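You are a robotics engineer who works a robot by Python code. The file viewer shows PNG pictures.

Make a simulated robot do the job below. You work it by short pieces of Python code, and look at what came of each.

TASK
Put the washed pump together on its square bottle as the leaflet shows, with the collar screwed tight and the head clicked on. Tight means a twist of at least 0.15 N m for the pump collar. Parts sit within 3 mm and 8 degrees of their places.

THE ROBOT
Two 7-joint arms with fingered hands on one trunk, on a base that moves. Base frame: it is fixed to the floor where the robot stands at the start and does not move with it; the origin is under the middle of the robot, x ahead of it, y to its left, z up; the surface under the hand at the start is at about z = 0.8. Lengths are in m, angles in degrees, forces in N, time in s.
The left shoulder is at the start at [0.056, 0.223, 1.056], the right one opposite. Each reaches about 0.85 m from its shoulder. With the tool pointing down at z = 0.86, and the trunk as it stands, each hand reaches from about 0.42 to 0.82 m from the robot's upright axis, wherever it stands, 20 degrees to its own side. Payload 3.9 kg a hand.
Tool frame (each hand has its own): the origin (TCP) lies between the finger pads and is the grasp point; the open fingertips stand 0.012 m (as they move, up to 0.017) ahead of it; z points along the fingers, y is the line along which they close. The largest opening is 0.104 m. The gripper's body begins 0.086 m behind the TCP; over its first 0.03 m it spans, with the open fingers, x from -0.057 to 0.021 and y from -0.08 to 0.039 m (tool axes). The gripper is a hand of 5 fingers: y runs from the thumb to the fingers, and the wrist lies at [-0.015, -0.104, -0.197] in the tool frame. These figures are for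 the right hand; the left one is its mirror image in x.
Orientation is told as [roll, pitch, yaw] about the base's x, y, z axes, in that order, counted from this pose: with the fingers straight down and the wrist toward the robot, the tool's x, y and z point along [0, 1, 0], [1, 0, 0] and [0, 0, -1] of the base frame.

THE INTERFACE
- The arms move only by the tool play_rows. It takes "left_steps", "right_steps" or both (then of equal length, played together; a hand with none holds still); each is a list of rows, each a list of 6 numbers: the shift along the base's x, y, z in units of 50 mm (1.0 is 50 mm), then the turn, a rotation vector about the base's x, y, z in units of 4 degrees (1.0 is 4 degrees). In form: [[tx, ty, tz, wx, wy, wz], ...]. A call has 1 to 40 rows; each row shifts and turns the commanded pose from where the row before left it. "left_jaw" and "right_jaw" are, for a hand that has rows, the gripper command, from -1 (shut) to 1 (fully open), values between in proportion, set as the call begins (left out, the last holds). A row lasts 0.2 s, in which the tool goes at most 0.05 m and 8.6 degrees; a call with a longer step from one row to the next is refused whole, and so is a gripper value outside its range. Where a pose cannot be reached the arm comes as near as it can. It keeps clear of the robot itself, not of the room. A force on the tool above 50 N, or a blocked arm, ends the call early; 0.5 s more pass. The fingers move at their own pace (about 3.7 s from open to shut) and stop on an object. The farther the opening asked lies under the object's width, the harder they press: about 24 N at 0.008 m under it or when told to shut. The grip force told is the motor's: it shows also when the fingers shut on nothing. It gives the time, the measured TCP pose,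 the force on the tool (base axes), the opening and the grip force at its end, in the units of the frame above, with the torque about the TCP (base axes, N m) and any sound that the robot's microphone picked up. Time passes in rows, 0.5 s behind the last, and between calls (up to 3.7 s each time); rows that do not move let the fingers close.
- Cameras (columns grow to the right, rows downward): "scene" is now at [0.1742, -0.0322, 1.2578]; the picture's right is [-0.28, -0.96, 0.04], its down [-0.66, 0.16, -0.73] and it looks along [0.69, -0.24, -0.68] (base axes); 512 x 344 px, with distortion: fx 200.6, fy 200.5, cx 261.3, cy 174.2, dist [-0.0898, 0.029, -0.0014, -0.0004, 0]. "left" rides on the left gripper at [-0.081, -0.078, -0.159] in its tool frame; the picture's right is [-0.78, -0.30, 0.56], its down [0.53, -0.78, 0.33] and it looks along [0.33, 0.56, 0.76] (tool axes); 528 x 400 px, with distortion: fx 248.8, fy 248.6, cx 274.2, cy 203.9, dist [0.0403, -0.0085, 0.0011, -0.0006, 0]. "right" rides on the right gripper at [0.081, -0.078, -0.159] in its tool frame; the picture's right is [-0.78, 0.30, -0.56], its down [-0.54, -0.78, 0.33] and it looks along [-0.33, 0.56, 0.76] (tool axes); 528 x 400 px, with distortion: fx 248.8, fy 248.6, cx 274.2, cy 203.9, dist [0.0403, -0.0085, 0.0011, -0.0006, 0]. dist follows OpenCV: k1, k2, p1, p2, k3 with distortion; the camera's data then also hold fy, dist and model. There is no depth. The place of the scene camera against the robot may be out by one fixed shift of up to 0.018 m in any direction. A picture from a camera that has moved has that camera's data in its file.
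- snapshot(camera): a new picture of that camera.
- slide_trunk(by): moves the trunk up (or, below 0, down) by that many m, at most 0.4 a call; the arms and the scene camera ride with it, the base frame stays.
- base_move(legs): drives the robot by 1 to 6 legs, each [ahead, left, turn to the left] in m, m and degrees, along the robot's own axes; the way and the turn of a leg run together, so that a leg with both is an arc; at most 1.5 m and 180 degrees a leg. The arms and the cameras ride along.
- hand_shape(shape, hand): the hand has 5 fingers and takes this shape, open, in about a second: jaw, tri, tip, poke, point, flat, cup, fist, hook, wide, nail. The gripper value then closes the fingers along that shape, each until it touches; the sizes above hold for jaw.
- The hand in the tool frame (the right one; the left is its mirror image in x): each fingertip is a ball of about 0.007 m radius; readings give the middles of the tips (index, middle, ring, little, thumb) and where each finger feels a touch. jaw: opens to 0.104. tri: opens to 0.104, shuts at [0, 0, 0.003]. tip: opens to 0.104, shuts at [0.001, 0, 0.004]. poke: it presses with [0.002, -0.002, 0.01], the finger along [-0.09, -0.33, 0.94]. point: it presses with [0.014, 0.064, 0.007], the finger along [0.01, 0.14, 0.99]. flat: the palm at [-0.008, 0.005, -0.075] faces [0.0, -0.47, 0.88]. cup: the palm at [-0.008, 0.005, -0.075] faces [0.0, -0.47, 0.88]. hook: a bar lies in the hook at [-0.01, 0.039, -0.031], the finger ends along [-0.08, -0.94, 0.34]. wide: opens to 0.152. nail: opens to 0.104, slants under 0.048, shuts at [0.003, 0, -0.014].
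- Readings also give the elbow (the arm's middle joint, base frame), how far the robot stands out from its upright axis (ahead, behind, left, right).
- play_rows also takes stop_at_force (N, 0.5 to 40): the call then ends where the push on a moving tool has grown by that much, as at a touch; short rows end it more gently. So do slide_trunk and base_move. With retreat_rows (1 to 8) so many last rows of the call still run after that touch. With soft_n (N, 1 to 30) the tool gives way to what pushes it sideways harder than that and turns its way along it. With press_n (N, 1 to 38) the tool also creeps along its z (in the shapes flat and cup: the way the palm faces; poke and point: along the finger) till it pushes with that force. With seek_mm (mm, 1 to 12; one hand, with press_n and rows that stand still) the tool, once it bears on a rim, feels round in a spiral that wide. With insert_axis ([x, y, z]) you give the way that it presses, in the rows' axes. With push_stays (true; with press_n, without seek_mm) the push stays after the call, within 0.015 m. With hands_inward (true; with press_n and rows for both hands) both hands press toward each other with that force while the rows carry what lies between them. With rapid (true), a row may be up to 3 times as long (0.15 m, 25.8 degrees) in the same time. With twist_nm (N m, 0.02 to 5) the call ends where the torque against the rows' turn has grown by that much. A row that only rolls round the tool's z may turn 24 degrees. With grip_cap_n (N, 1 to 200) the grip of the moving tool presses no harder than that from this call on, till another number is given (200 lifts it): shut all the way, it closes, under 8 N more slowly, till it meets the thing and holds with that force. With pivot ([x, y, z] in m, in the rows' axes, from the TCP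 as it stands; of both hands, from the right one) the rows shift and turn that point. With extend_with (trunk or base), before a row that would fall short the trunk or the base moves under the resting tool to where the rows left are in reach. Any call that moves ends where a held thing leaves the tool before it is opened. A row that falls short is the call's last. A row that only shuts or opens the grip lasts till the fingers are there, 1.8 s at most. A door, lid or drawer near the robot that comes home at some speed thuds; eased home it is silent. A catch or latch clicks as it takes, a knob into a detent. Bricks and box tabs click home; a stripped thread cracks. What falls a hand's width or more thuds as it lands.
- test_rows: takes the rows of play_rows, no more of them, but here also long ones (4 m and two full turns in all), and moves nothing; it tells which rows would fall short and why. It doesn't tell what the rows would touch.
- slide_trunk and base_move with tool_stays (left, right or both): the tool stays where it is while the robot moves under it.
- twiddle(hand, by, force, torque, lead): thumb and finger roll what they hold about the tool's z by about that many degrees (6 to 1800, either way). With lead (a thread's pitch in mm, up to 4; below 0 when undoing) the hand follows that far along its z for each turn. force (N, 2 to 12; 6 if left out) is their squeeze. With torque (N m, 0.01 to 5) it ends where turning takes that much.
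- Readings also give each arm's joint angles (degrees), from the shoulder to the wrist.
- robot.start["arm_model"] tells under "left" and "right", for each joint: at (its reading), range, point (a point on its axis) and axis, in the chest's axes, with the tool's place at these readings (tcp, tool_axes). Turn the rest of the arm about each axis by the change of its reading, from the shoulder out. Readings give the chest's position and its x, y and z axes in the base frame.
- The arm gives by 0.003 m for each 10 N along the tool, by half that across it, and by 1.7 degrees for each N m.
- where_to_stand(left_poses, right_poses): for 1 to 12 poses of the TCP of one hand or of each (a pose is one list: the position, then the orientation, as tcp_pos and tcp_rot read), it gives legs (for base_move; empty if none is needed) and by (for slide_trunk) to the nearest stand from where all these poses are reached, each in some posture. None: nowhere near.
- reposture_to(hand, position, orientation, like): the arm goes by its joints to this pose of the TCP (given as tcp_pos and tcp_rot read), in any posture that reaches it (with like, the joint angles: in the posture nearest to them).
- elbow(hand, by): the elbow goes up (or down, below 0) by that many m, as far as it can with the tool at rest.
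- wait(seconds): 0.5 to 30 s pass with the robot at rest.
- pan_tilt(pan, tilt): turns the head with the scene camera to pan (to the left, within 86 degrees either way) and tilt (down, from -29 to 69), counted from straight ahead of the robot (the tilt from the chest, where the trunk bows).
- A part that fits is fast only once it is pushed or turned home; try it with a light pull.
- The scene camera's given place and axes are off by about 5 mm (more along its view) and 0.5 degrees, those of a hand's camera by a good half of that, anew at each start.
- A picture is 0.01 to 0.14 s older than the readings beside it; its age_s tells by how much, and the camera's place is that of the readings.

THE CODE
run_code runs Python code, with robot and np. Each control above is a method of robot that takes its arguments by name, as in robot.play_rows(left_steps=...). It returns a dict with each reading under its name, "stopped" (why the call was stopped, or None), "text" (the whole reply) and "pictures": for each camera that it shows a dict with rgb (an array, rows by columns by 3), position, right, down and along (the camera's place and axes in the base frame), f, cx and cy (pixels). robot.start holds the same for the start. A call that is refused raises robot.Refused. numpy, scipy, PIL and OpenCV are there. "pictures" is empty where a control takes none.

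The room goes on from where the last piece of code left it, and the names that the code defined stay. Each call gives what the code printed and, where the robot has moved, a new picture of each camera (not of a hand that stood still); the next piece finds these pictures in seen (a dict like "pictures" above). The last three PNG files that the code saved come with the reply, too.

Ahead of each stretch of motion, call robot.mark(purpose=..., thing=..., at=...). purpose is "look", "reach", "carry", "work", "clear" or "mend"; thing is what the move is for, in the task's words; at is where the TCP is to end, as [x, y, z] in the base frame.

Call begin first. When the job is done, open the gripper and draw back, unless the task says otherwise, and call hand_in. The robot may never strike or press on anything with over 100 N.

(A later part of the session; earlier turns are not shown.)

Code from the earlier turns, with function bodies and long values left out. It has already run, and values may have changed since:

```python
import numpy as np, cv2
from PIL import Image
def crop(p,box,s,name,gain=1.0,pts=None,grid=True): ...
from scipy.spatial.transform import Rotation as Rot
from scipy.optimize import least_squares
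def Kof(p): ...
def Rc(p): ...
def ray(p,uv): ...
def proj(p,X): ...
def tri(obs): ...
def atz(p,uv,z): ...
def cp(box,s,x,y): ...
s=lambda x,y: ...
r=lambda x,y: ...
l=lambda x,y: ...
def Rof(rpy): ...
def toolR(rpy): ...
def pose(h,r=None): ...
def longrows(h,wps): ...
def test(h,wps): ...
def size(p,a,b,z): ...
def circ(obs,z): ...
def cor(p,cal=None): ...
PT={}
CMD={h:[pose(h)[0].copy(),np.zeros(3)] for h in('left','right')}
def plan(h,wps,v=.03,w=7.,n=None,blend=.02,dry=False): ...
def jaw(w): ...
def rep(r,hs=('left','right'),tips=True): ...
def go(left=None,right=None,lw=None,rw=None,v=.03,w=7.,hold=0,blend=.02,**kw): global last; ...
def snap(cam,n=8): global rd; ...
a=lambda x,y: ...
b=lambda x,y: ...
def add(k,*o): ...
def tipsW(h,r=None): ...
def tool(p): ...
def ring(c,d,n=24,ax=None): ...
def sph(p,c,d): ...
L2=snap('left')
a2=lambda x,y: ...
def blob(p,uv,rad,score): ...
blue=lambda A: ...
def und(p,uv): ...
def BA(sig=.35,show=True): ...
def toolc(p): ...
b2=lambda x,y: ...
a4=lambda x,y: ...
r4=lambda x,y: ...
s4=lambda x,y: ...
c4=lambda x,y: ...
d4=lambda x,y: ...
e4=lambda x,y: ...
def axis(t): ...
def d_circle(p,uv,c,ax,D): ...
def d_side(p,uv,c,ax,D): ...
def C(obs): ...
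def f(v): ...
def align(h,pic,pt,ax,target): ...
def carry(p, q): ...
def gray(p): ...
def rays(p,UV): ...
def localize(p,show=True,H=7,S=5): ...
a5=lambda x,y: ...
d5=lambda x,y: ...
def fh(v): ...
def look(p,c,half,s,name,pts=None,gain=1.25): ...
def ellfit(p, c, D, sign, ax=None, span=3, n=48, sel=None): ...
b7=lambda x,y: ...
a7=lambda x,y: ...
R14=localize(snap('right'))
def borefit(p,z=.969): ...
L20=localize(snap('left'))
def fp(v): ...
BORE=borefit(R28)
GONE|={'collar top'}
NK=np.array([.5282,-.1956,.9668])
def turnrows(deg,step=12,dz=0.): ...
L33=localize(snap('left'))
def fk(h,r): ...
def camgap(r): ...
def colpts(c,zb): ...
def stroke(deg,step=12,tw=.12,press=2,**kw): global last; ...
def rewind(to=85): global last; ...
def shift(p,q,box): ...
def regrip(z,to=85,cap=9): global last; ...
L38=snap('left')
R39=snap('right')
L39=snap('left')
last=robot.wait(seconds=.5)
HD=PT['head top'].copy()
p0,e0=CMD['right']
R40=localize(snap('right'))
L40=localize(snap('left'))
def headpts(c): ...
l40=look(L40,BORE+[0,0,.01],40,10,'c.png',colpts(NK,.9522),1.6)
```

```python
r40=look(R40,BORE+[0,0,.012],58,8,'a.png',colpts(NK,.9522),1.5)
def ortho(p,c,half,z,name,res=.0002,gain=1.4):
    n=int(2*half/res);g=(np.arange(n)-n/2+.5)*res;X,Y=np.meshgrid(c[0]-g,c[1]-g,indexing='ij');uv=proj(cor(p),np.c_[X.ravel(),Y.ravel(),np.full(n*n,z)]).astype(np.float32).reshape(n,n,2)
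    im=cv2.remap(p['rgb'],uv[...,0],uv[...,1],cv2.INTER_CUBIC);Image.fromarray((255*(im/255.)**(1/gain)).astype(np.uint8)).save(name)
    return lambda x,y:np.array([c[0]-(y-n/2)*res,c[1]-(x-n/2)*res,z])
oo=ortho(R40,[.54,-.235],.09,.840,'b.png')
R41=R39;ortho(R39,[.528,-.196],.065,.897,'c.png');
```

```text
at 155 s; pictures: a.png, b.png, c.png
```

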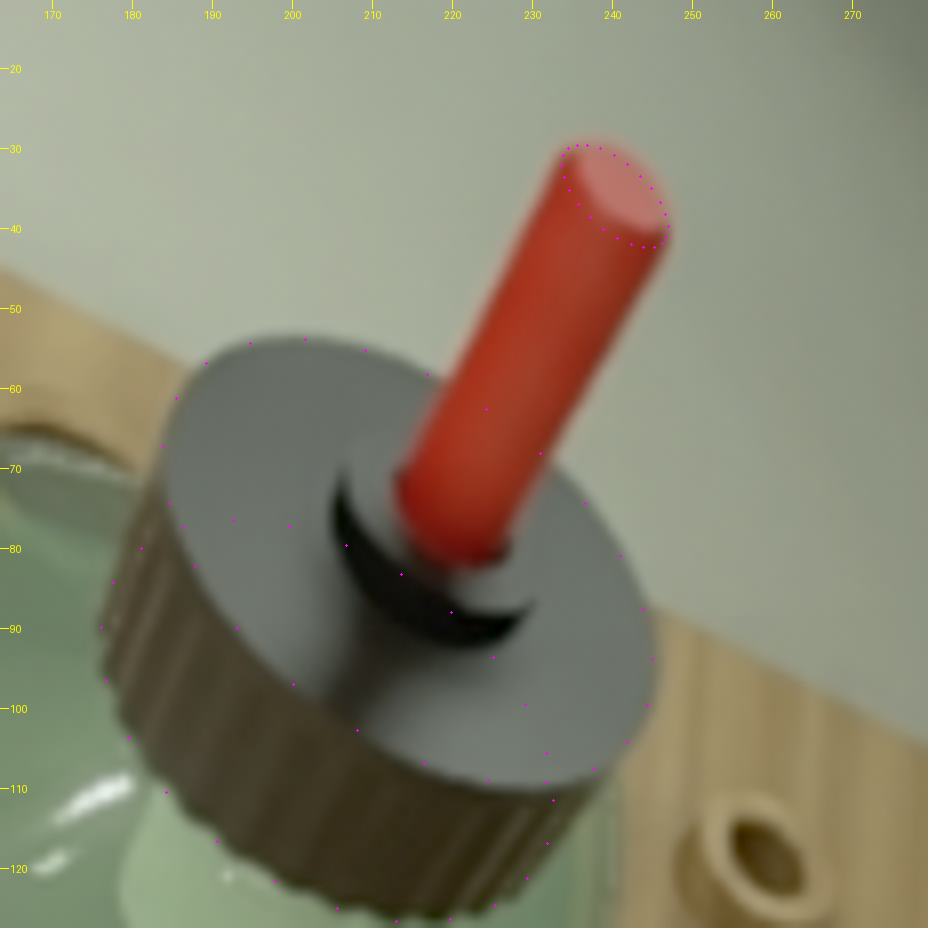

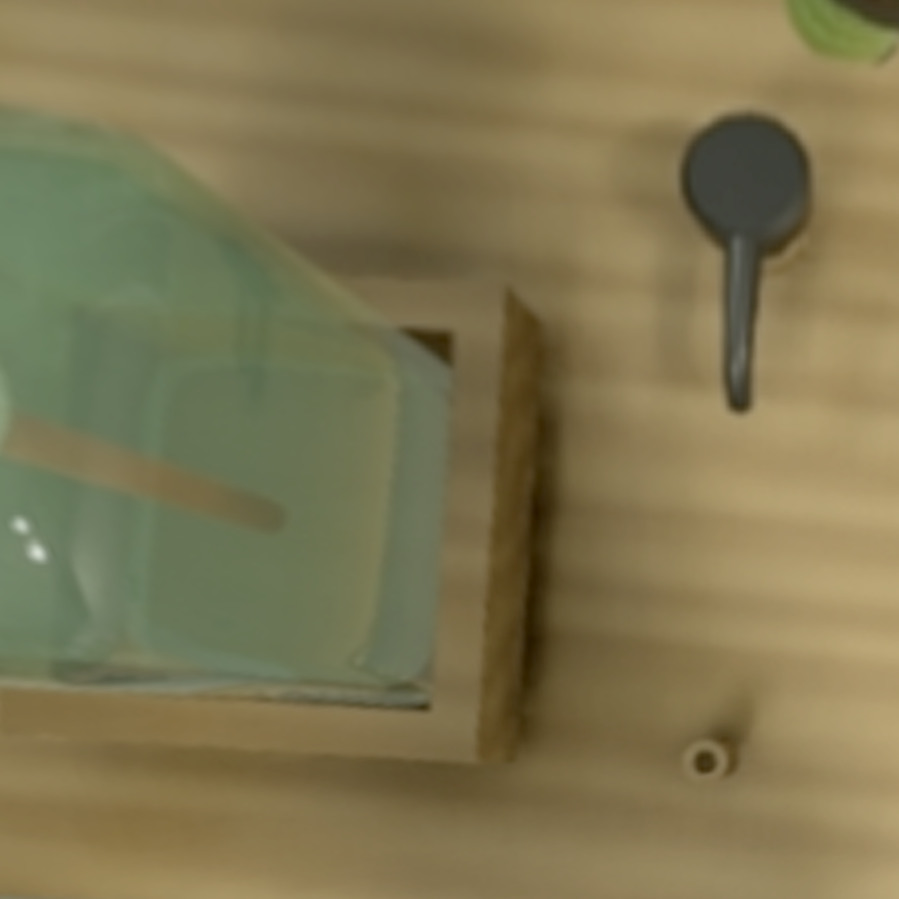

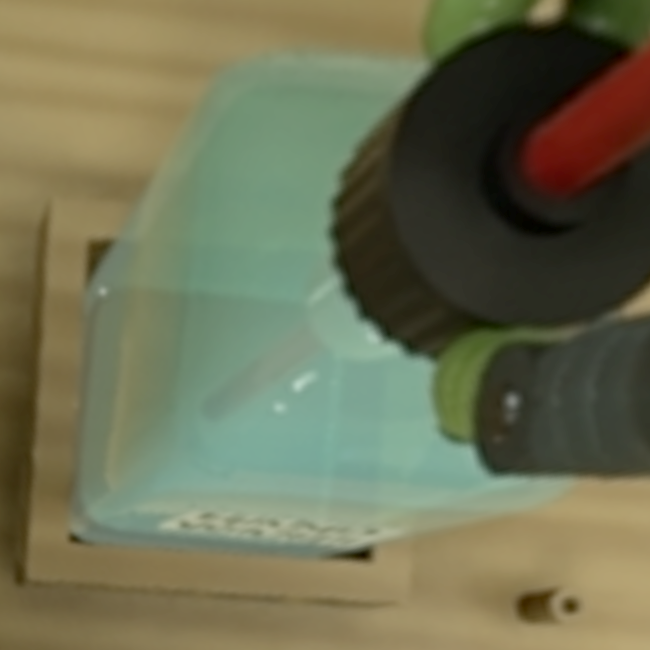

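```python
ST,_e=tri(C([r40(621,185),l40(316,216)]));print(ST,_e)
HD=np.array([.5919,-.2946,.8464])
CMD['right'][0]=np.array([.5913,-.294,.932])
go(right=[[HD[0],HD[1],.8443]],v=.022,hold=1)
R41=localize(snap('right'));S41=snap('scene');L41=localize(snap('left'))
o,R=toolc(R41);print('head in tool',R.T@(HD-o));T=o+np.array(last['right_fingertips'])[[0,1,4]]@R.T
def headpts(c): return np.vstack([ring(c-[0,0,.002],.025),ring(c-[0,0,.0095],.025),ring(c-[0,0,.023],.014)])
for p,n,h,sc in((R41,'a.png',50,9),(L41,'b.png',25,14)): look(p,HD-[0,0,.005],h,sc,n,np.vstack([sph(p,t,.014) for t in T]+[headpts(HD)]),1.6)
```

```text
[ 0.528  -0.1951  1.0075] [[-0.6, -0.2], [-0.3, 0.1]]
t 156.9 stopped None
right [0.591, -0.2935, 0.8441] [0.2, -0.2, 65.1] cmd [ 0.5919 -0.2946  0.8443] F [-0.2, -0.9, -0.3] M [-0.02, -0.03, -0.01] open 0.0425 grip 0.0 q [95.2, 53.6, -86.3, 72.7, 116.2, -65.0, -52.5]
  tips [[0.0088, 0.0264, 0.0039], [-0.0089, 0.0278, 0.0038], [-0.024, -0.0071, -0.0556], [-0.0371, -0.0086, -0.0621], [0.0, -0.0294, 0.0023]]
  + right joints allow a turn about the tool's z of [220.0, -60.0]
right dv [-0.6  0.6 -0.4  0.7 -0.2  0.4] n 6 res [0.4 0.8 0.1 0.9 0.2 0.7] [ 0.5912 -0.2947  0.8433]
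left dv [ 0.3  0.   0.2 -0.6 -0.  -0.7] n 4 res [0.8 1.5 0.1 0.1] [0.5987 0.0317 1.0495]
head in tool [-0.0006  0.0003 -0.0031]
at 157 s; pictures: scene, right, a.png, b.png
```

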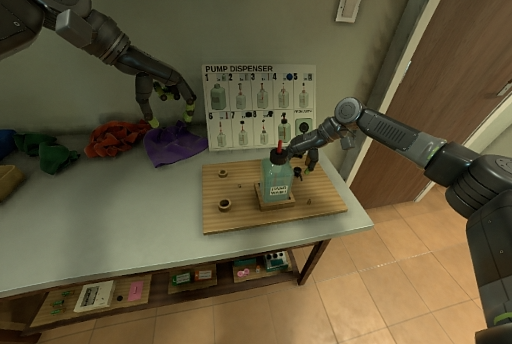

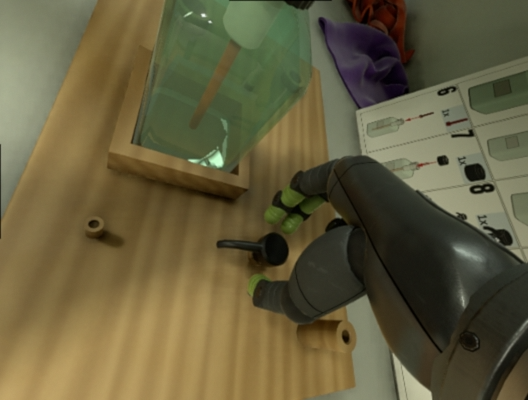

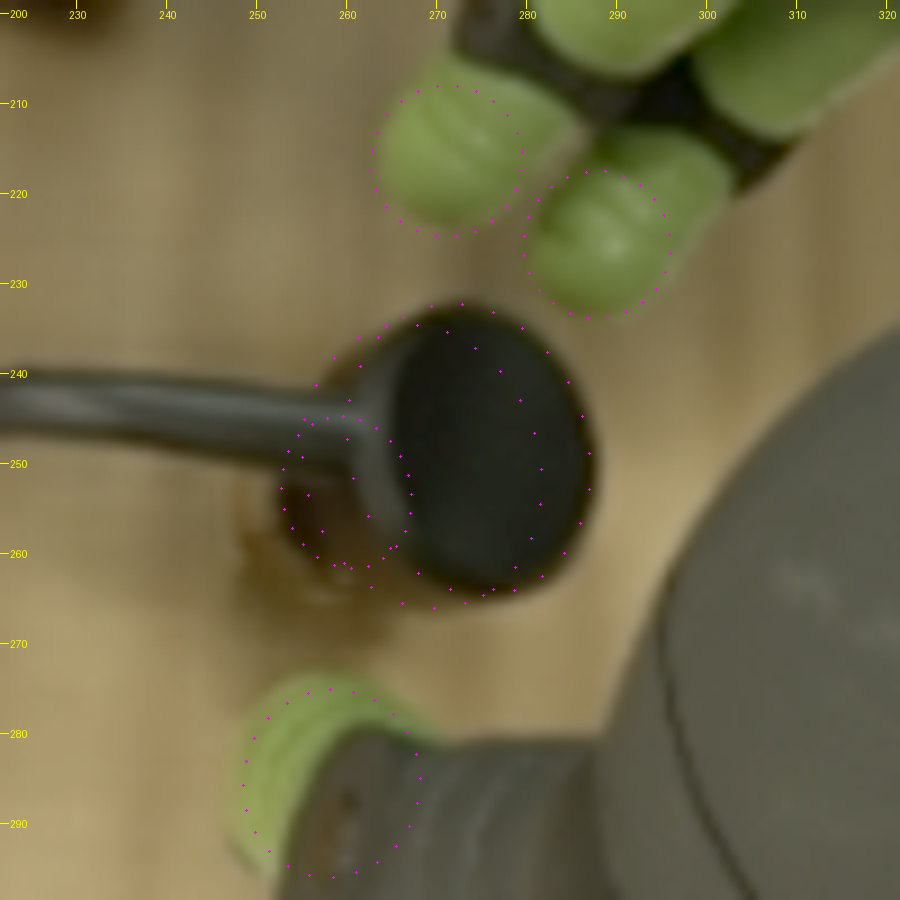

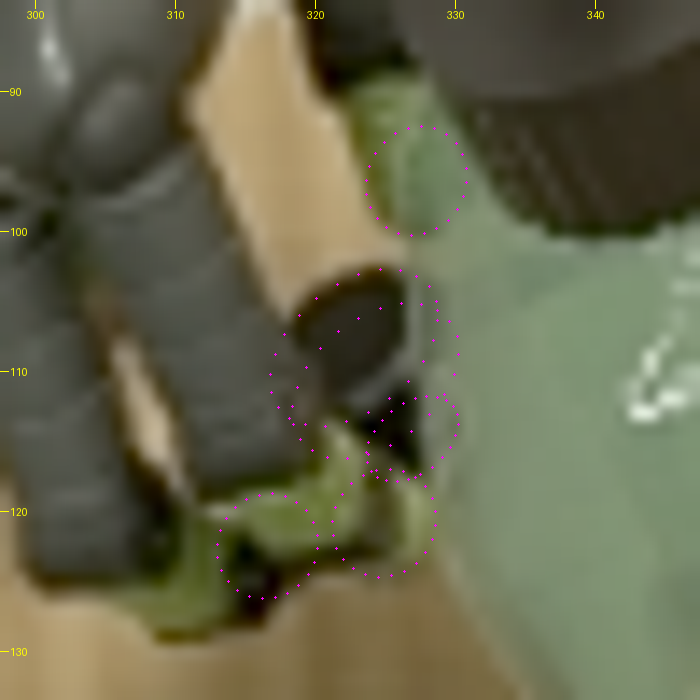

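```python
go(right=[CMD['right'][0]+[.0005,0,.001]],rw=0,hold=5,grip_cap_n=6)
tc=last.get('right_touch');assert tc and tc[0] and tc[1] and tc[4]
R42=localize(snap('right'));o,R=toolc(R42);ht=R.T@(HD-o);print('head in tool',ht)
GONE|={'head top','nozzle'}
robot.mark(purpose='carry',thing='pump head',at=[.528,-.1955,1.02])
CMD['right'][0]=o.copy()
ST=np.array([.5281,-.1953,1.0073])
tg=np.r_[ST[:2],1.034]
go(right=[([o[0],o[1],.92],[0,0,65]),([o[0]-.003,o[1]+.005,1.052],[0,0,64]),(tg+[0,0,.018],[0,0,63]),(tg,[0,0,63])],v=.026,blend=.03,hold=1)
R43=localize(snap('right'));L43=localize(snap('left'));S43=localize(snap('scene'))
o,R=toolc(R43);zt=o[2]-ht[2];print(o,zt)
pts=np.vstack([headpts(np.r_[ST[:2],zt]),colpts(NK,.9522)[24:]])
r43=look(R43,ST+[0,0,.005],45,11,'a.png',pts,1.7);l43=look(L43,ST,40,12,'b.png',pts,1.7);s43=look(S43,ST,22,20,'c.png',pts,1.7)
```

```text
t 158.6 stopped None
right [0.5903, -0.2939, 0.8456] [0.2, -0.2, 65.1] cmd [ 0.5924 -0.2946  0.8453] F [1.6, 2.0, 0.2] M [0.04, -0.03, 0.04] open 0.019 grip 4.1 q [95.4, 53.5, -86.2, 72.7, 116.3, -65.2, -52.3]
  tips [[0.0072, 0.0141, 0.004], [-0.0085, 0.0152, 0.004], [-0.0242, -0.0076, -0.0591], [-0.0357, -0.0078, -0.0646], [-0.0002, -0.0196, 0.0027]]
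  + left_mean force [-0.03, 0.01, -0.29]
  + right_mean force [0.33, 0.57, 0.21]
  + right_touch [[0.0051, 0.0103, 0.0044], [-0.0059, 0.0108, 0.0043], None, None, [-0.001, -0.014, 0.0031]]
  + right joints allow a turn about the tool's z of [220.0, -60.0]
right dv [-0.1 -0.5  0.1  0.2 -0.8  0.9] n 5 res [2.4 0.2 0.5 0.  0.6] [ 0.592  -0.2939  0.845 ]
head in tool [-0.0002 -0.0007 -0.0014]
t 162.0 stopped None
right [0.527, -0.196, 1.0337] [0.3, -0.1, 63.2] cmd [ 0.5281 -0.1953  1.034 ] F [0.0, 0.1, 0.8] M [0.05, -0.01, -0.05] open 0.0184 grip 4.2 q [116.8, 51.3, -84.0, 89.9, 115.1, -75.1, -21.5]
  tips [[0.0093, 0.0137, 0.0041], [-0.0097, 0.0147, 0.0052], [-0.0253, -0.0053, -0.063], [-0.0369, -0.0055, -0.0685], [0.0015, -0.0205, 0.0027]]
  + right_touch [[0.0061, 0.0097, 0.0038], [-0.0058, 0.0105, 0.0059], None, None, [-0.0004, -0.0154, 0.0032]]
  + right joints allow a turn about the tool's z of [190.0, -70.0]
right dv [-0.2 -0.5  2.2  0.4  0.2  0.5] n 6 res [0.5 0.4 0.4 0.2 0.7 0.8] [ 0.5269 -0.1974  1.0342]
left dv [-0.2  0.3  0.7 -0.6  0.4  0.1] n 3 res [1.3 0.4 0.1] [0.5985 0.0319 1.0497]
scene dv [ 0.3 -0.1  0.1 -0.2 -0.4 -0.1] n 3 res [1.4 0.2 0.1] 
[ 0.5269 -0.1974  1.0342] 1.0356081065992402
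at 162 s; pictures: scene, right, a.png, b.png, c.png
```

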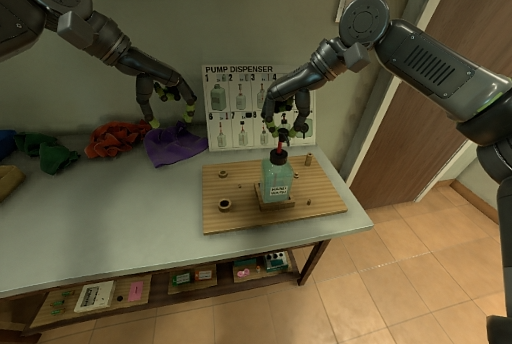

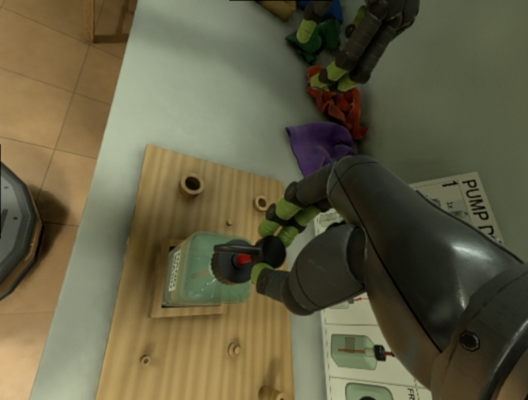

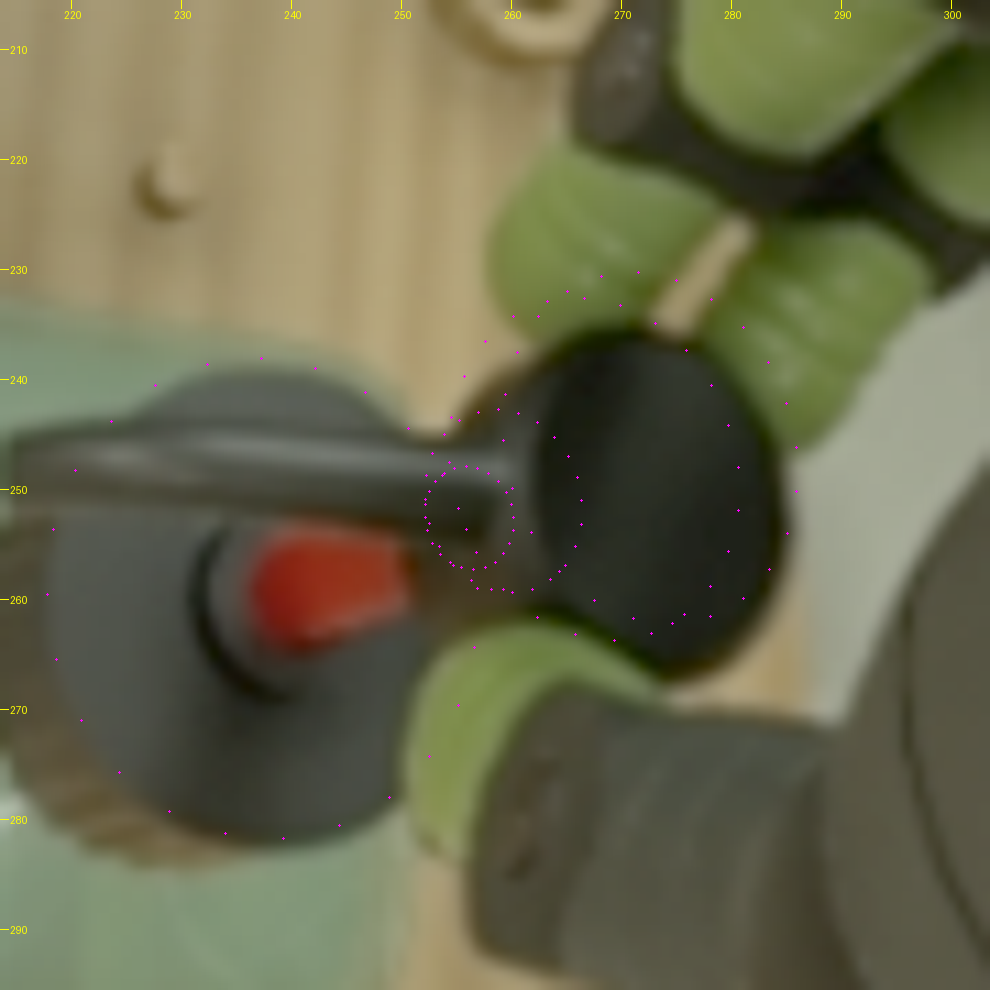

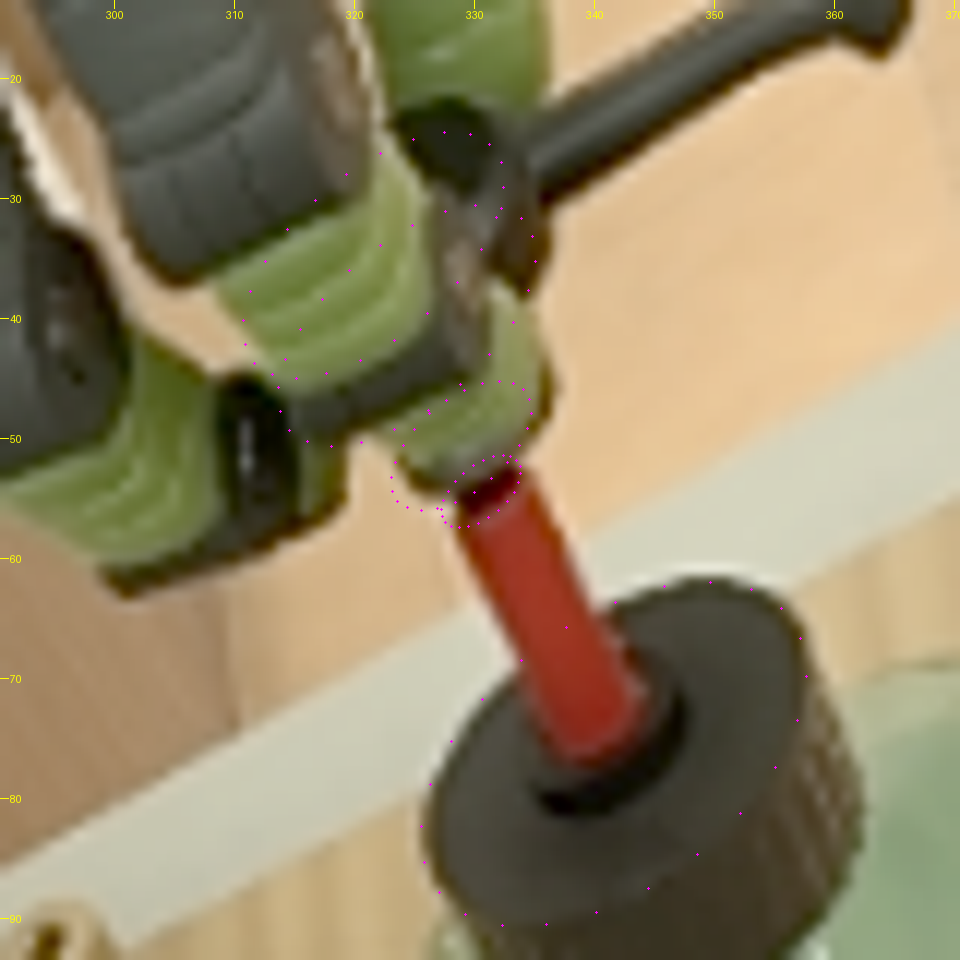

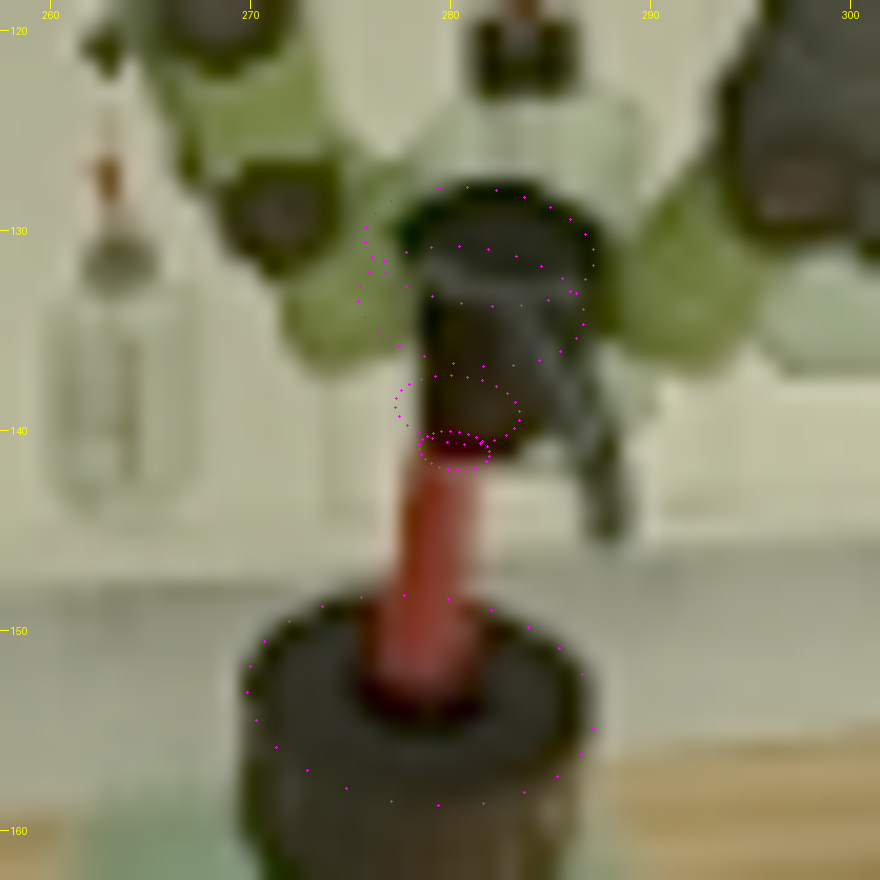

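```python
for p in(R43,L43,S43):
    q=snap(p['cam'],24);p['rgb']=q['rgb'];p.pop('g',None)
def cr(p,box,s,name,gain=2.2,pts=None):
    crop(p,box,s,name,gain,pts=None if pts is None else proj(cor(p),pts));return lambda x,y:(p,cp(box,s,x,y))
r43=cr(R43,(205,225,295,290),13,'a.png');r41=cr(R41,(205,225,295,290),13,'b.png');l43=cr(L43,(312,0,372,82),12,'c.png')
```

```text
at 162 s; pictures: a.png, b.png, c.png
```

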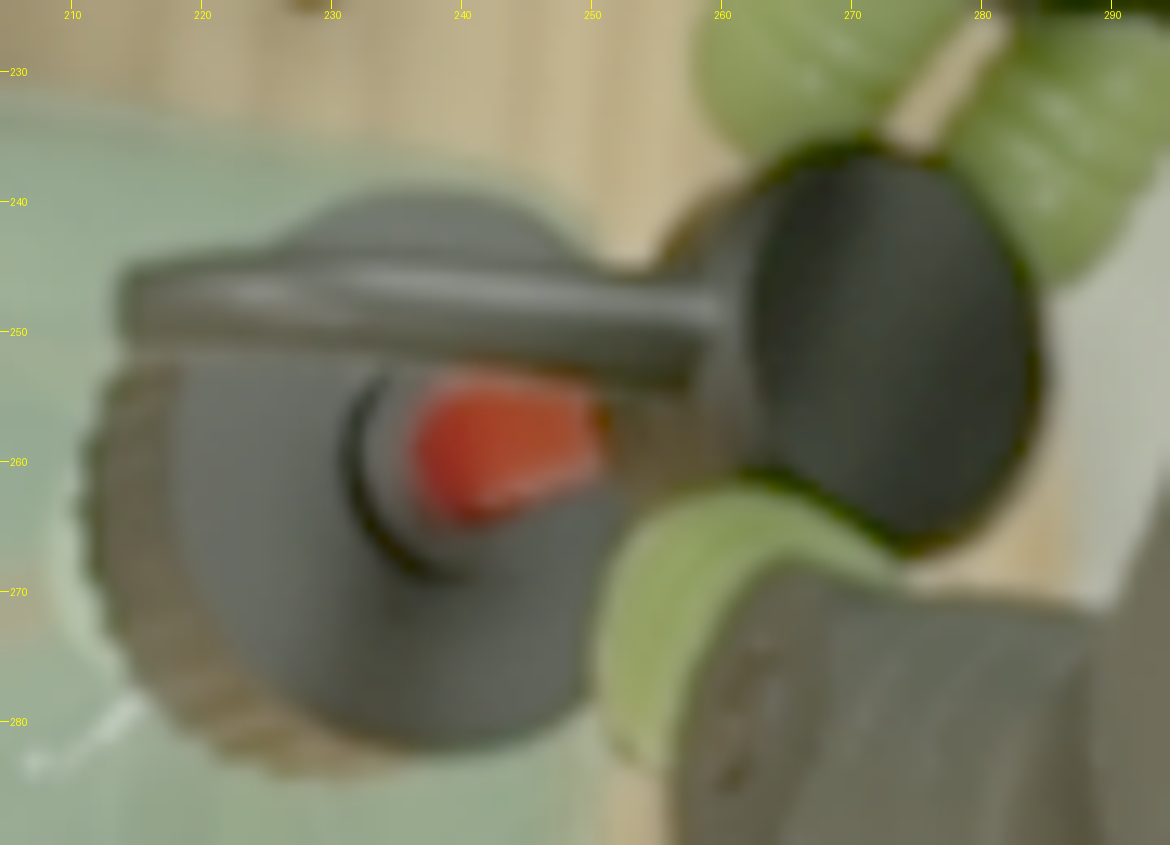

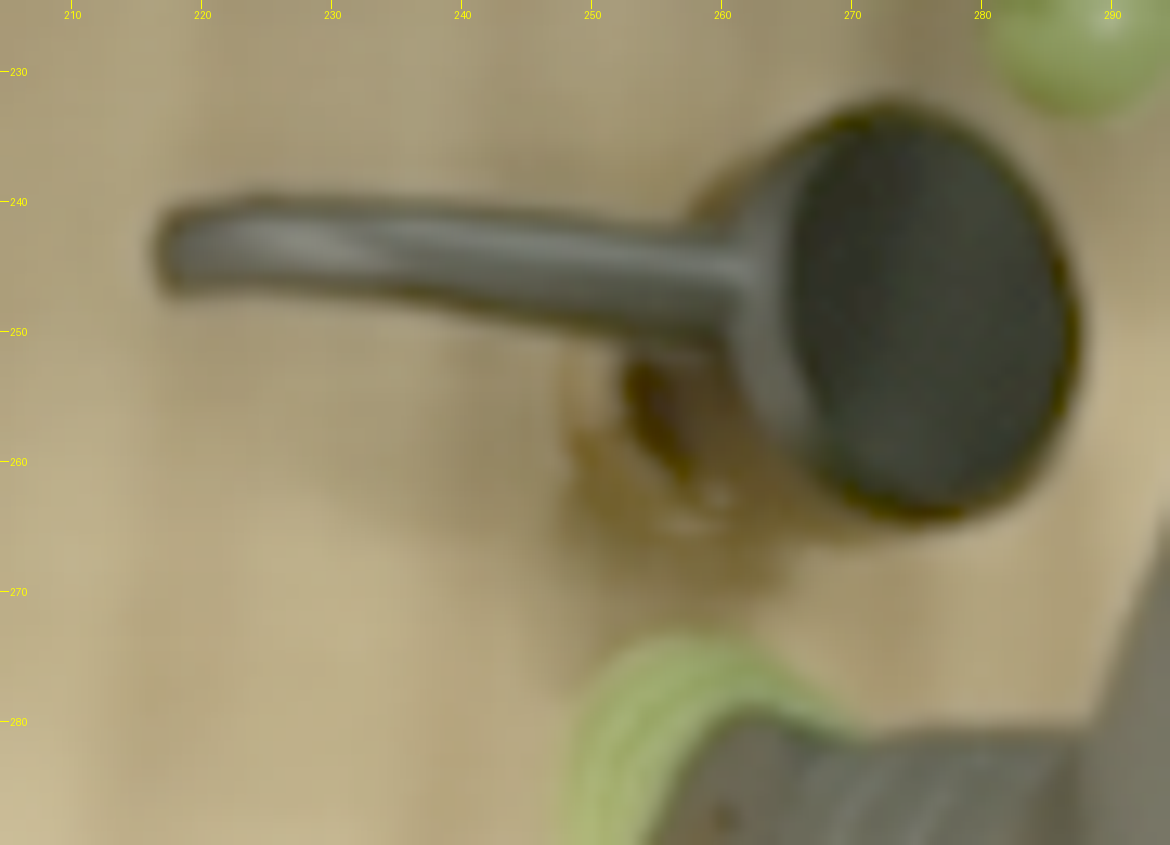

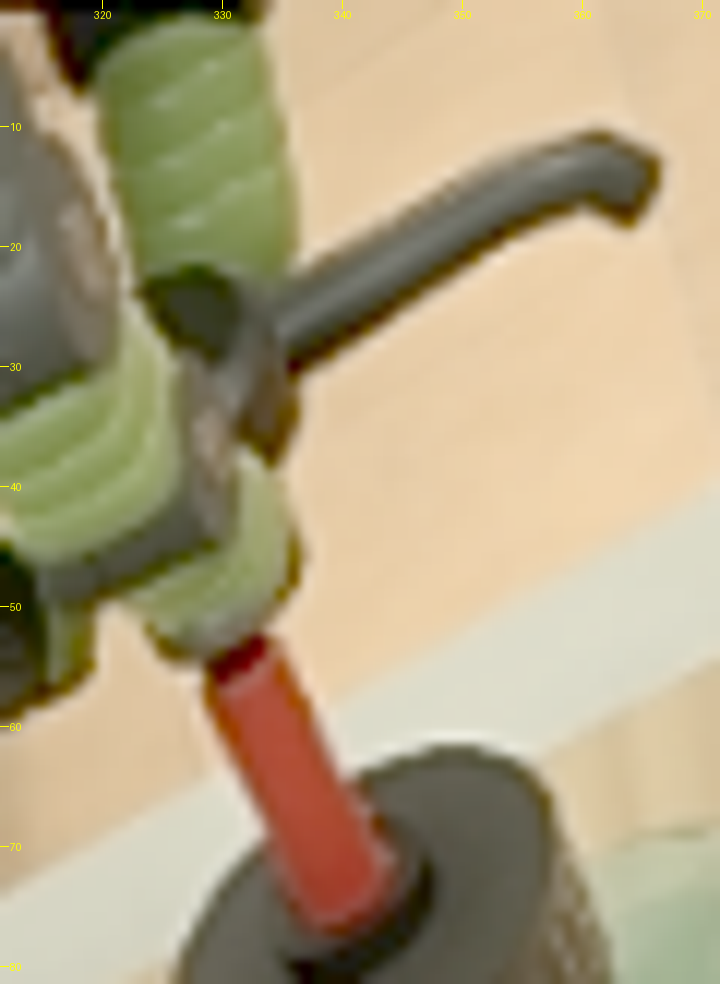

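```python
l20=look(L20,PT['head top']-[0.01,0,.01],55,9,'x.jpg');r14=look(R14,PT['head top']-[0.01,0,.01],30,12,'x.jpg');l43b=look(L43,ST,40,12,'x.jpg')
rest={'up':[r41(890,98),r41(990,145),r41(1060,240),r41(1086,335),r41(1050,470),r41(935,526),r41(800,140),r41(727,330),r41(760,430),l20(73,500),l20(150,365),l20(380,268),l20(500,295),l20(220,604),l20(400,552),r14(430,103),r14(550,185),r14(578,280),r14(355,210)],
 'lo':[r41(712,183),r41(850,545),l20(130,657),l20(500,545),l20(450,595),r14(303,220),r14(460,405)],
 'so':[r41(620,385),r41(645,450),r41(690,492),l20(190,700),l20(260,738),l20(350,722),l20(435,650),r14(243,330),r14(280,400),r14(275,278)],
 'tip':[r41(170,252),r14(232,588),b2(545,218)]}
held={'up':[r43(855,137),r43(955,178),r43(1028,275),r43(1052,380),r43(1010,515),r43(915,562),r43(765,180),r43(693,380),l43(200,264),l43(245,278),l43(150,285),s43(510,180),s43(398,232),s43(598,232),s43(440,195),s43(570,205)],
 'lo':[r43(680,222),r43(657,255),l43(300,415),l43(280,463),],
 'so':[r43(597,430),r43(607,475),r43(630,510),l43(303,555),l43(295,595),s43(480,460),s43(535,445),s43(422,420)],
 'tip':[r43(132,303),l43(640,190),s43(607,530)]}
ref={'ct':[r43(430,186),r43(540,220),r43(320,215),r43(168,480),r43(215,645),r43(440,757),r43(560,722),l43b(710,576),l43b(790,610),l43b(640,590),l43b(470,715),l43b(423,830),l43b(520,922),l43b(700,845),s43(243,690),s43(595,715),s43(310,615),s43(530,628)],
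 'ss':[r43(510,518),r43(585,485),l43(222,735),l43(262,830),l43(300,672),l43(345,760),s43(402,500),s43(395,570),s43(480,490),s43(470,570),r40(545,180),r40(455,360),r40(650,275),r40(560,430)],
 'st':[r40(621,185)],'ct40':[r40(300,333),r40(185,400),r40(163,470),r40(250,650),r40(530,792),r40(660,670),r40(610,530),r40(410,362)]}
PIC=[R41,L20,R14,L2,R43,L43,S43,R40];CP=[cor(p) for p in PIC]
def J(v):
    sh=v[21:].reshape(-1,2)*1e3
    def g(o):
        i=[k for k,q in enumerate(PIC) if q is o[0]][0];return CP[i],np.array(o[1])+sh[i]
    D,hl,Ds,hs=v[:4];tip=v[4:7];out=[]
    for d,c,Rm in((rest,v[7:10],np.eye(3)),(held,v[10:13],Rot.from_rotvec(v[13:16]*30).as_matrix())):
        ax=Rm[:,2]
        out+=[d_circle(*g(o),c,ax,D) for o in d['up']]+[d_circle(*g(o),c-ax*hl,ax,D) for o in d['lo']]+[d_circle(*g(o),c-ax*hs,ax,Ds) for o in d['so']]
        for o in d['tip']:
            p,u=g(o);out+=list((proj(p,c+Rm@tip)[0]-u)*.7)
    cc=v[16:19];stp=np.r_[v[19:21],1.0073];sa=stp-cc;sa/=np.linalg.norm(sa)
    out+=[d_circle(*g(o),cc,None,.0418) for o in ref['ct']+ref['ct40']]+[d_side(*g(o),stp,sa,.008) for o in ref['ss']]
    return np.r_[out,sh.ravel()*.5]
v0=np.r_[.025,.0075,.014,.021,-.0425,.0027,-.0065,HD-[0,0,.002],.527,-.1988,1.033,0,0,-.001,NK[:2],.9722,ST[:2],np.zeros(16)]
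so=least_squares(lambda d:J(v0+(d-1)*1e-3),np.ones(len(v0)),diff_step=1e-2,loss='soft_l1',f_scale=.5,max_nfev=15);v=v0+(so.x-1)*1e-3
print(v[:10]);Rm=Rot.from_rotvec(v[13:16]*30);HAX=Rm.as_matrix()[:,2];SOCK=v[10:13]-HAX*v[3]
print('held',v[10:13],'rot',Rm.as_rotvec(degrees=True),'socket',SOCK,'collar',v[16:19],'stem',v[19:21],'rms',so.fun.std());print(v[21:].reshape(-1,2).T*1e3)
cov=np.linalg.inv(so.jac.T@so.jac)*.35**2;print('sd',np.sqrt(np.diag(cov))[10:21].round(2))
```

```text
[ 0.0256  0.0076  0.0151  0.022  -0.0423  0.0032 -0.0093  0.592  -0.2944  0.8454]
held [ 0.5268 -0.1994  1.0334] rot [-0.8954  0.0007 -0.7297] socket [ 0.5268 -0.1997  1.0114] collar [ 0.528  -0.1966  0.9728] stem [ 0.5274 -0.1971] rms 0.3548908569930172
[[ 0.1999  0.4035 -0.3553 -0.0419 -0.0873 -0.5123  0.7252 -0.4183]
 [-0.9103 -0.4182  0.2083  0.0569 -0.2741 -0.5954  0.0115  0.162 ]]
sd [0.36 0.45 0.45 0.8  0.43 0.44 0.35 0.48 0.52 0.38 0.67]
at 162 s; pictures: none, as the robot has not moved
```

```python
dR=Rot.from_rotvec([.9,0,-1.3],degrees=True);o,R=toolc(R43)
e=(dR*Rof(CMD['right'][1])).as_euler('xyz',degrees=True)
q=CMD['right'][0]+np.array([.0006,.0027,-.002])-(dR.apply([0,0,-.022])-[0,0,-.022])
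go(right=[(q,e)],v=.003,w=1.5,hold=1)
R44=localize(snap('right',16));L44=snap('left',16);S44=snap('scene',16)
print('R',shift(R44,R43,(212,262,248,287)),shift(R44,R43,(262,232,290,262)))
print('L',shift(L44,L43,(325,60,365,100)),shift(L44,L43,(336,8,370,34)))
print('S',shift(S44,S43,(267,146,290,166)),shift(S44,S43,(277,126,290,140)))
cr(R44,(205,225,295,290),9,'a.png');cr(L44,(312,0,372,82),9,'b.png');cr(S44,(262,120,300,160),18,'c.png',1.7);
```

```text
t 163.0 stopped None
right [0.5292, -0.1933, 1.0324] [0.5, -0.6, 61.8] cmd [ 0.5287 -0.1929  1.032 ] F [-0.7, 0.1, -1.0] M [-0.02, 0.0, 0.02] open 0.0184 grip 4.6 q [116.4, 51.6, -83.9, 90.3, 114.7, -74.0, -20.0]
  tips [[0.0093, 0.0137, 0.0041], [-0.0097, 0.0147, 0.0052], [-0.0253, -0.0053, -0.063], [-0.0369, -0.0055, -0.0685], [0.0015, -0.0205, 0.0027]]
  + right_touch [[0.0066, 0.009, 0.0045], [-0.0063, 0.0107, 0.0041], None, None, [0.0003, -0.0148, 0.0032]]
  + right joints allow a turn about the tool's z of [190.0, -70.0]
right dv [-0.6 -0.7  0.5  0.5  0.3  0.5] n 9 res [0.1 0.9 0.3 0.6 0.6 0.4 0.6 0.7 0.4] [ 0.529  -0.1956  1.0331]
R (array([-0.67,  2.96]), 0.014) (array([-0.11,  0.05]), 0.004)
L (array([-0.03,  0.01]), 0.001) (array([-0.74,  3.4 ]), 0.025)
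S (array([0.04, 0.05]), 0.008) (array([-1.02,  0.12]), 0.092)
at 163 s; pictures: scene, a.png, b.png, c.png
```

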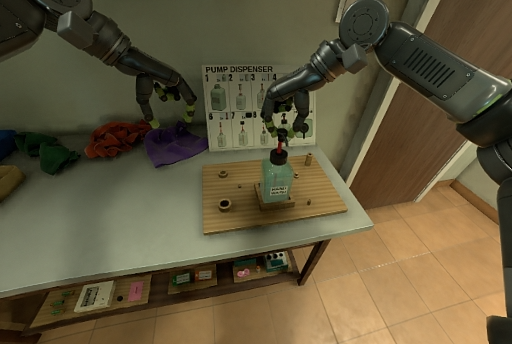

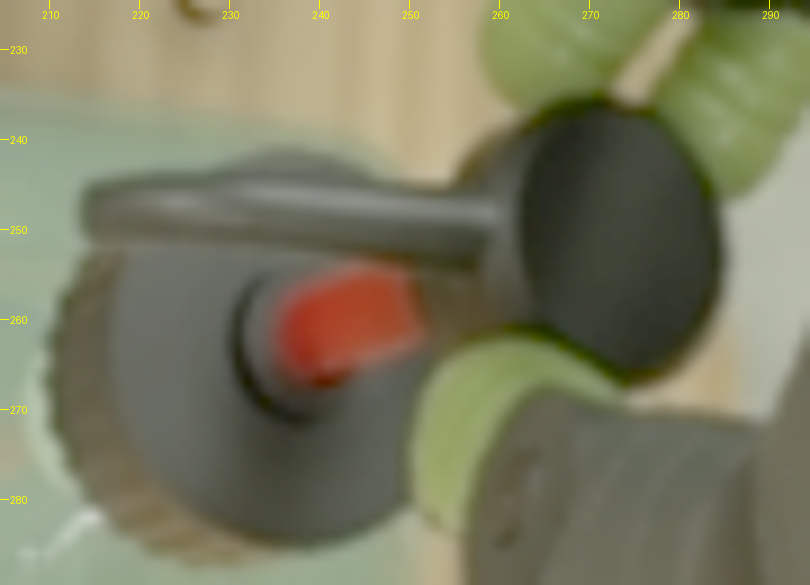

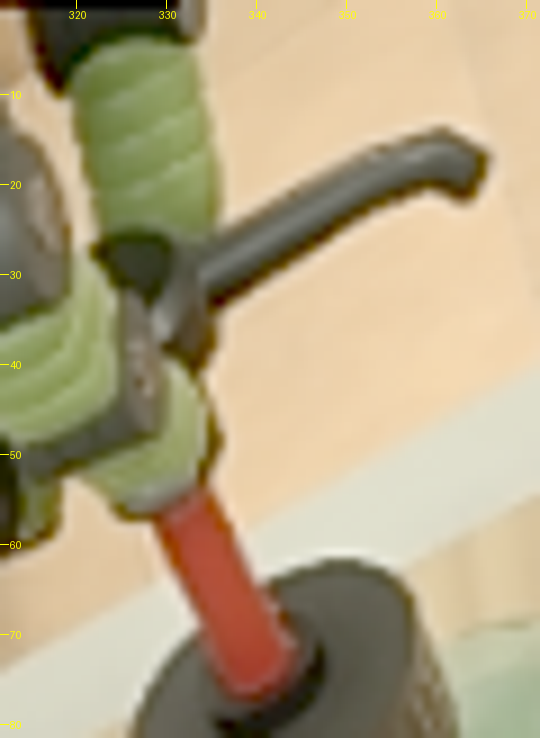

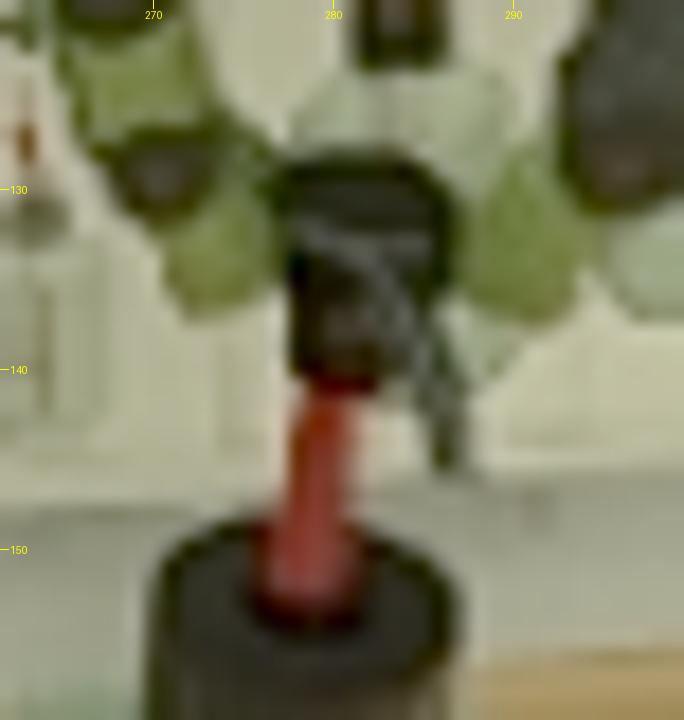

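```python
def disp(obs,X):
    A=[];b=[]
    for p,d in obs:
        c=cor(p);A.append(np.array([(proj(c,X+np.eye(3)[i]*.001)-proj(c,X))[0] for i in range(3)]).T);b+=list(d)
    return np.linalg.lstsq(np.vstack(A),np.array(b),rcond=None)[0]
dl=shift(L44,L43,(332,33,340,49));dl2=shift(L44,L43,(314,36,328,57));ds=shift(S44,S43,(270,128,297,139));print(dl,dl2,ds)
d=disp([(L43,dl2[0]),(S43,ds[0]-[.04,.05])],SOCK+[0,0,.015]);print(d,'socket now',SOCK+d*1e-3+[0,.0002,0],'stem',v[19:21])
```

```text
(array([-0.69,  2.73]), 0.052) (array([-1.03,  2.49]), 0.047) (array([-0.97,  0.19]), 0.081)
[ 1.8092  1.4113 -0.9187] socket now [ 0.5286 -0.1981  1.0105] stem [ 0.5274 -0.1971]
at 163 s; pictures: none, as the robot has not moved
```

```python
q=CMD['right'][0]+[-.0009,.0007,-.0015]
go(right=[q,q-[0,0,.02]],v=.002,blend=.0005,stop_at_force=2,hold=2,rw=0,grip_cap_n=8)
R45=localize(snap('right',12));L45=snap('left',12);S45=snap('scene',12)
print('R head',shift(R45,R43,(262,232,290,262)))
cr(R45,(205,220,295,290),9,'a.png');cr(L45,(312,10,376,92),9,'b.png');cr(S45,(262,122,300,162),18,'c.png',1.7);
```

```text
t 164.7 stopped stopped in row 6 (right hand): the force on the tool changed by as much as was asked; the commanded pose now lies on the row's line, as far along as the tool got
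right [0.5276, -0.1931, 1.0265] [0.4, -0.6, 61.8] cmd [ 0.5276 -0.1931  1.0265] F [-0.2, -1.5, -0.6] M [-0.01, 0.01, 0.02] open 0.0192 grip 7.0 q [115.9, 51.9, -83.9, 91.0, 114.3, -73.6, -19.9]
  tips [[0.0093, 0.0137, 0.0041], [-0.0092, 0.0138, 0.0043], [-0.025, -0.004, -0.0657], [-0.0367, -0.0059, -0.0709], [0.0015, -0.0205, 0.0027]]
  + right_touch [[0.0058, 0.0084, 0.0049], [-0.0067, 0.0096, 0.0044], None, None, [-0.0001, -0.015, 0.0038]]
  + right joints allow a turn about the tool's z of [190.0, -80.0]
  + stopped in row 6 (right hand) the force on the tool changed by as much as was asked; the commanded pose now lies on the row's line, as far along as the tool got
right dv [ 0.4 -2.   0.5  0.4 -0.6 -0.4] n 7 res [0.2 1.3 0.9 0.7 0.6 0.4 0.6] [ 0.5278 -0.1952  1.0287]
R head (array([ 0.14, -0.11]), 0.012)
at 165 s; pictures: scene, right, a.png, b.png, c.png
```

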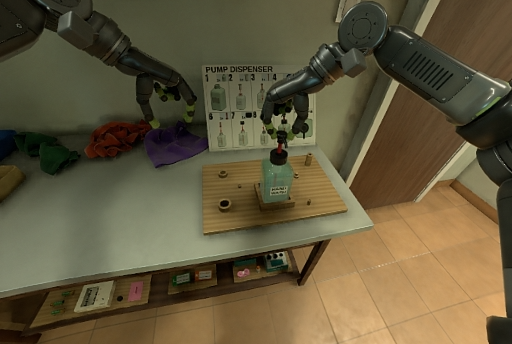

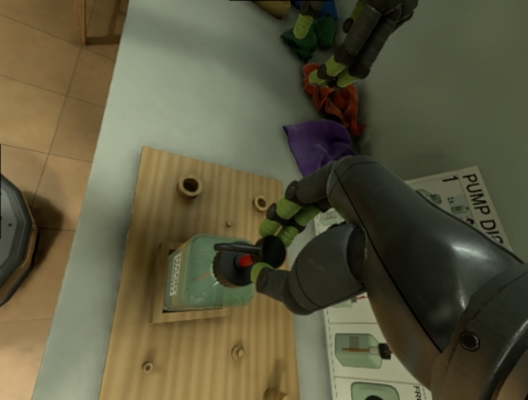

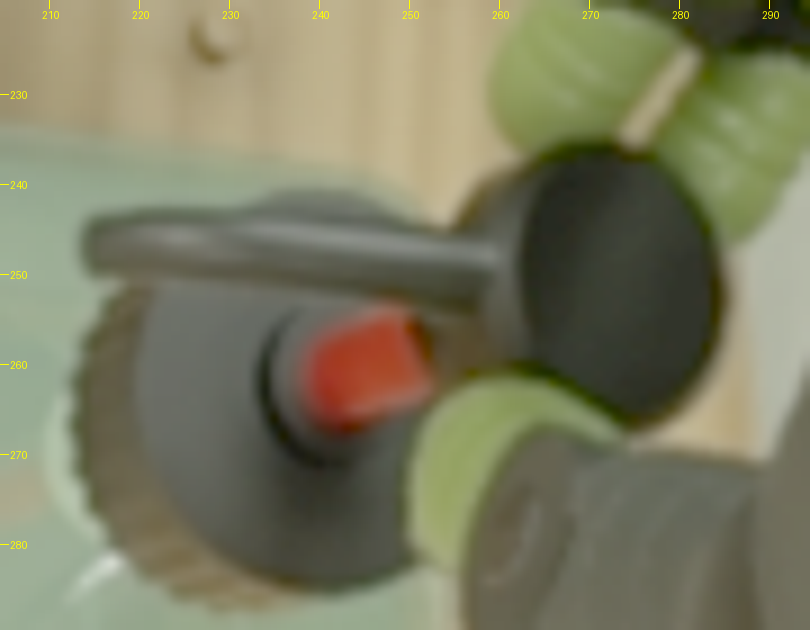

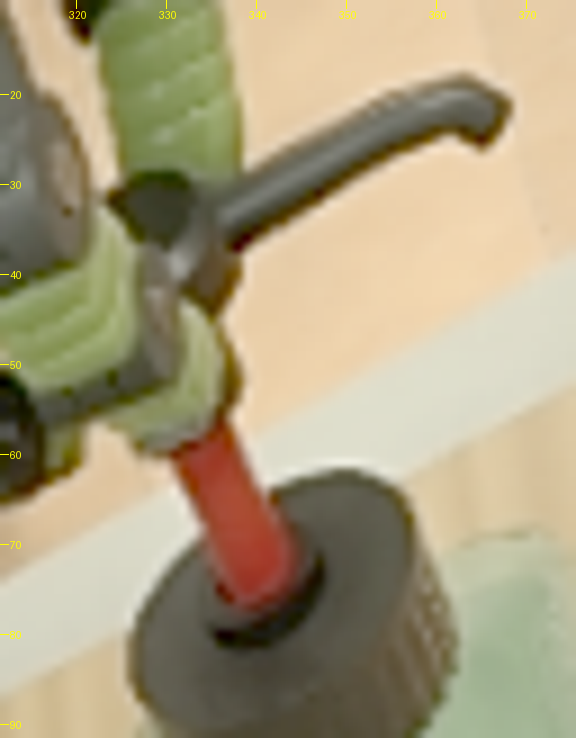

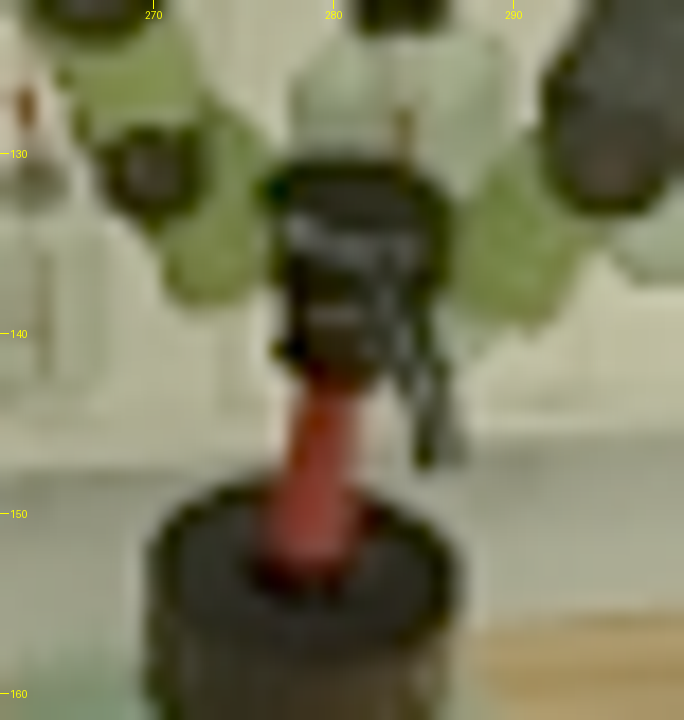

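```python
robot.mark(purpose='work',thing='pump head',at=[.528,-.1955,1.005])
go(right=[CMD['right'][0]+[0,.0005,-.024]],v=.002,stop_at_force=4.5,hold=2)
R46=localize(snap('right',12));L46=snap('left',12);S46=snap('scene',12)
print('R head',shift(R46,R43,(262,232,290,262)))
cr(R46,(205,220,295,290),9,'a.png');cr(L46,(312,10,380,96),9,'b.png');cr(S46,(262,122,300,162),18,'c.png',1.7);
```

```text
t 166.4 stopped stopped in row 6 (right hand): the force on the tool changed by as much as was asked; the commanded pose now lies on the row's line, as far along as the tool got
right [0.5275, -0.1932, 1.0243] [0.4, -0.6, 61.8] cmd [ 0.5275 -0.1932  1.0243] F [0.8, 0.5, 0.0] M [0.05, 0.0, 0.02] open 0.0176 grip 7.9 q [115.4, 52.0, -83.7, 91.3, 114.0, -73.3, -19.8]
  tips [[0.0071, 0.0148, 0.0034], [-0.0092, 0.0148, 0.0042], [-0.025, -0.004, -0.0657], [-0.0359, -0.0054, -0.0713], [0.0015, -0.0205, 0.0027]]
  + right_touch [[0.0059, 0.0101, 0.0042], [-0.006, 0.0113, 0.0042], None, None, [0.0002, -0.0147, 0.0025]]
  + right joints allow a turn about the tool's z of [200.0, -80.0]
  + stopped in row 6 (right hand) the force on the tool changed by as much as was asked; the commanded pose now lies on the row's line, as far along as the tool got
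right dv [-0.2 -0.3  1.5  1.3 -0.1 -0.4] n 9 res [0.5 1.1 2.2 0.5 0.8 0.4 0.1 0.7 0.9] [ 0.5277 -0.1948  1.025 ]
R head (array([ 0.3 , -0.35]), 0.025)
at 166 s; pictures: scene, a.png, b.png, c.png
```

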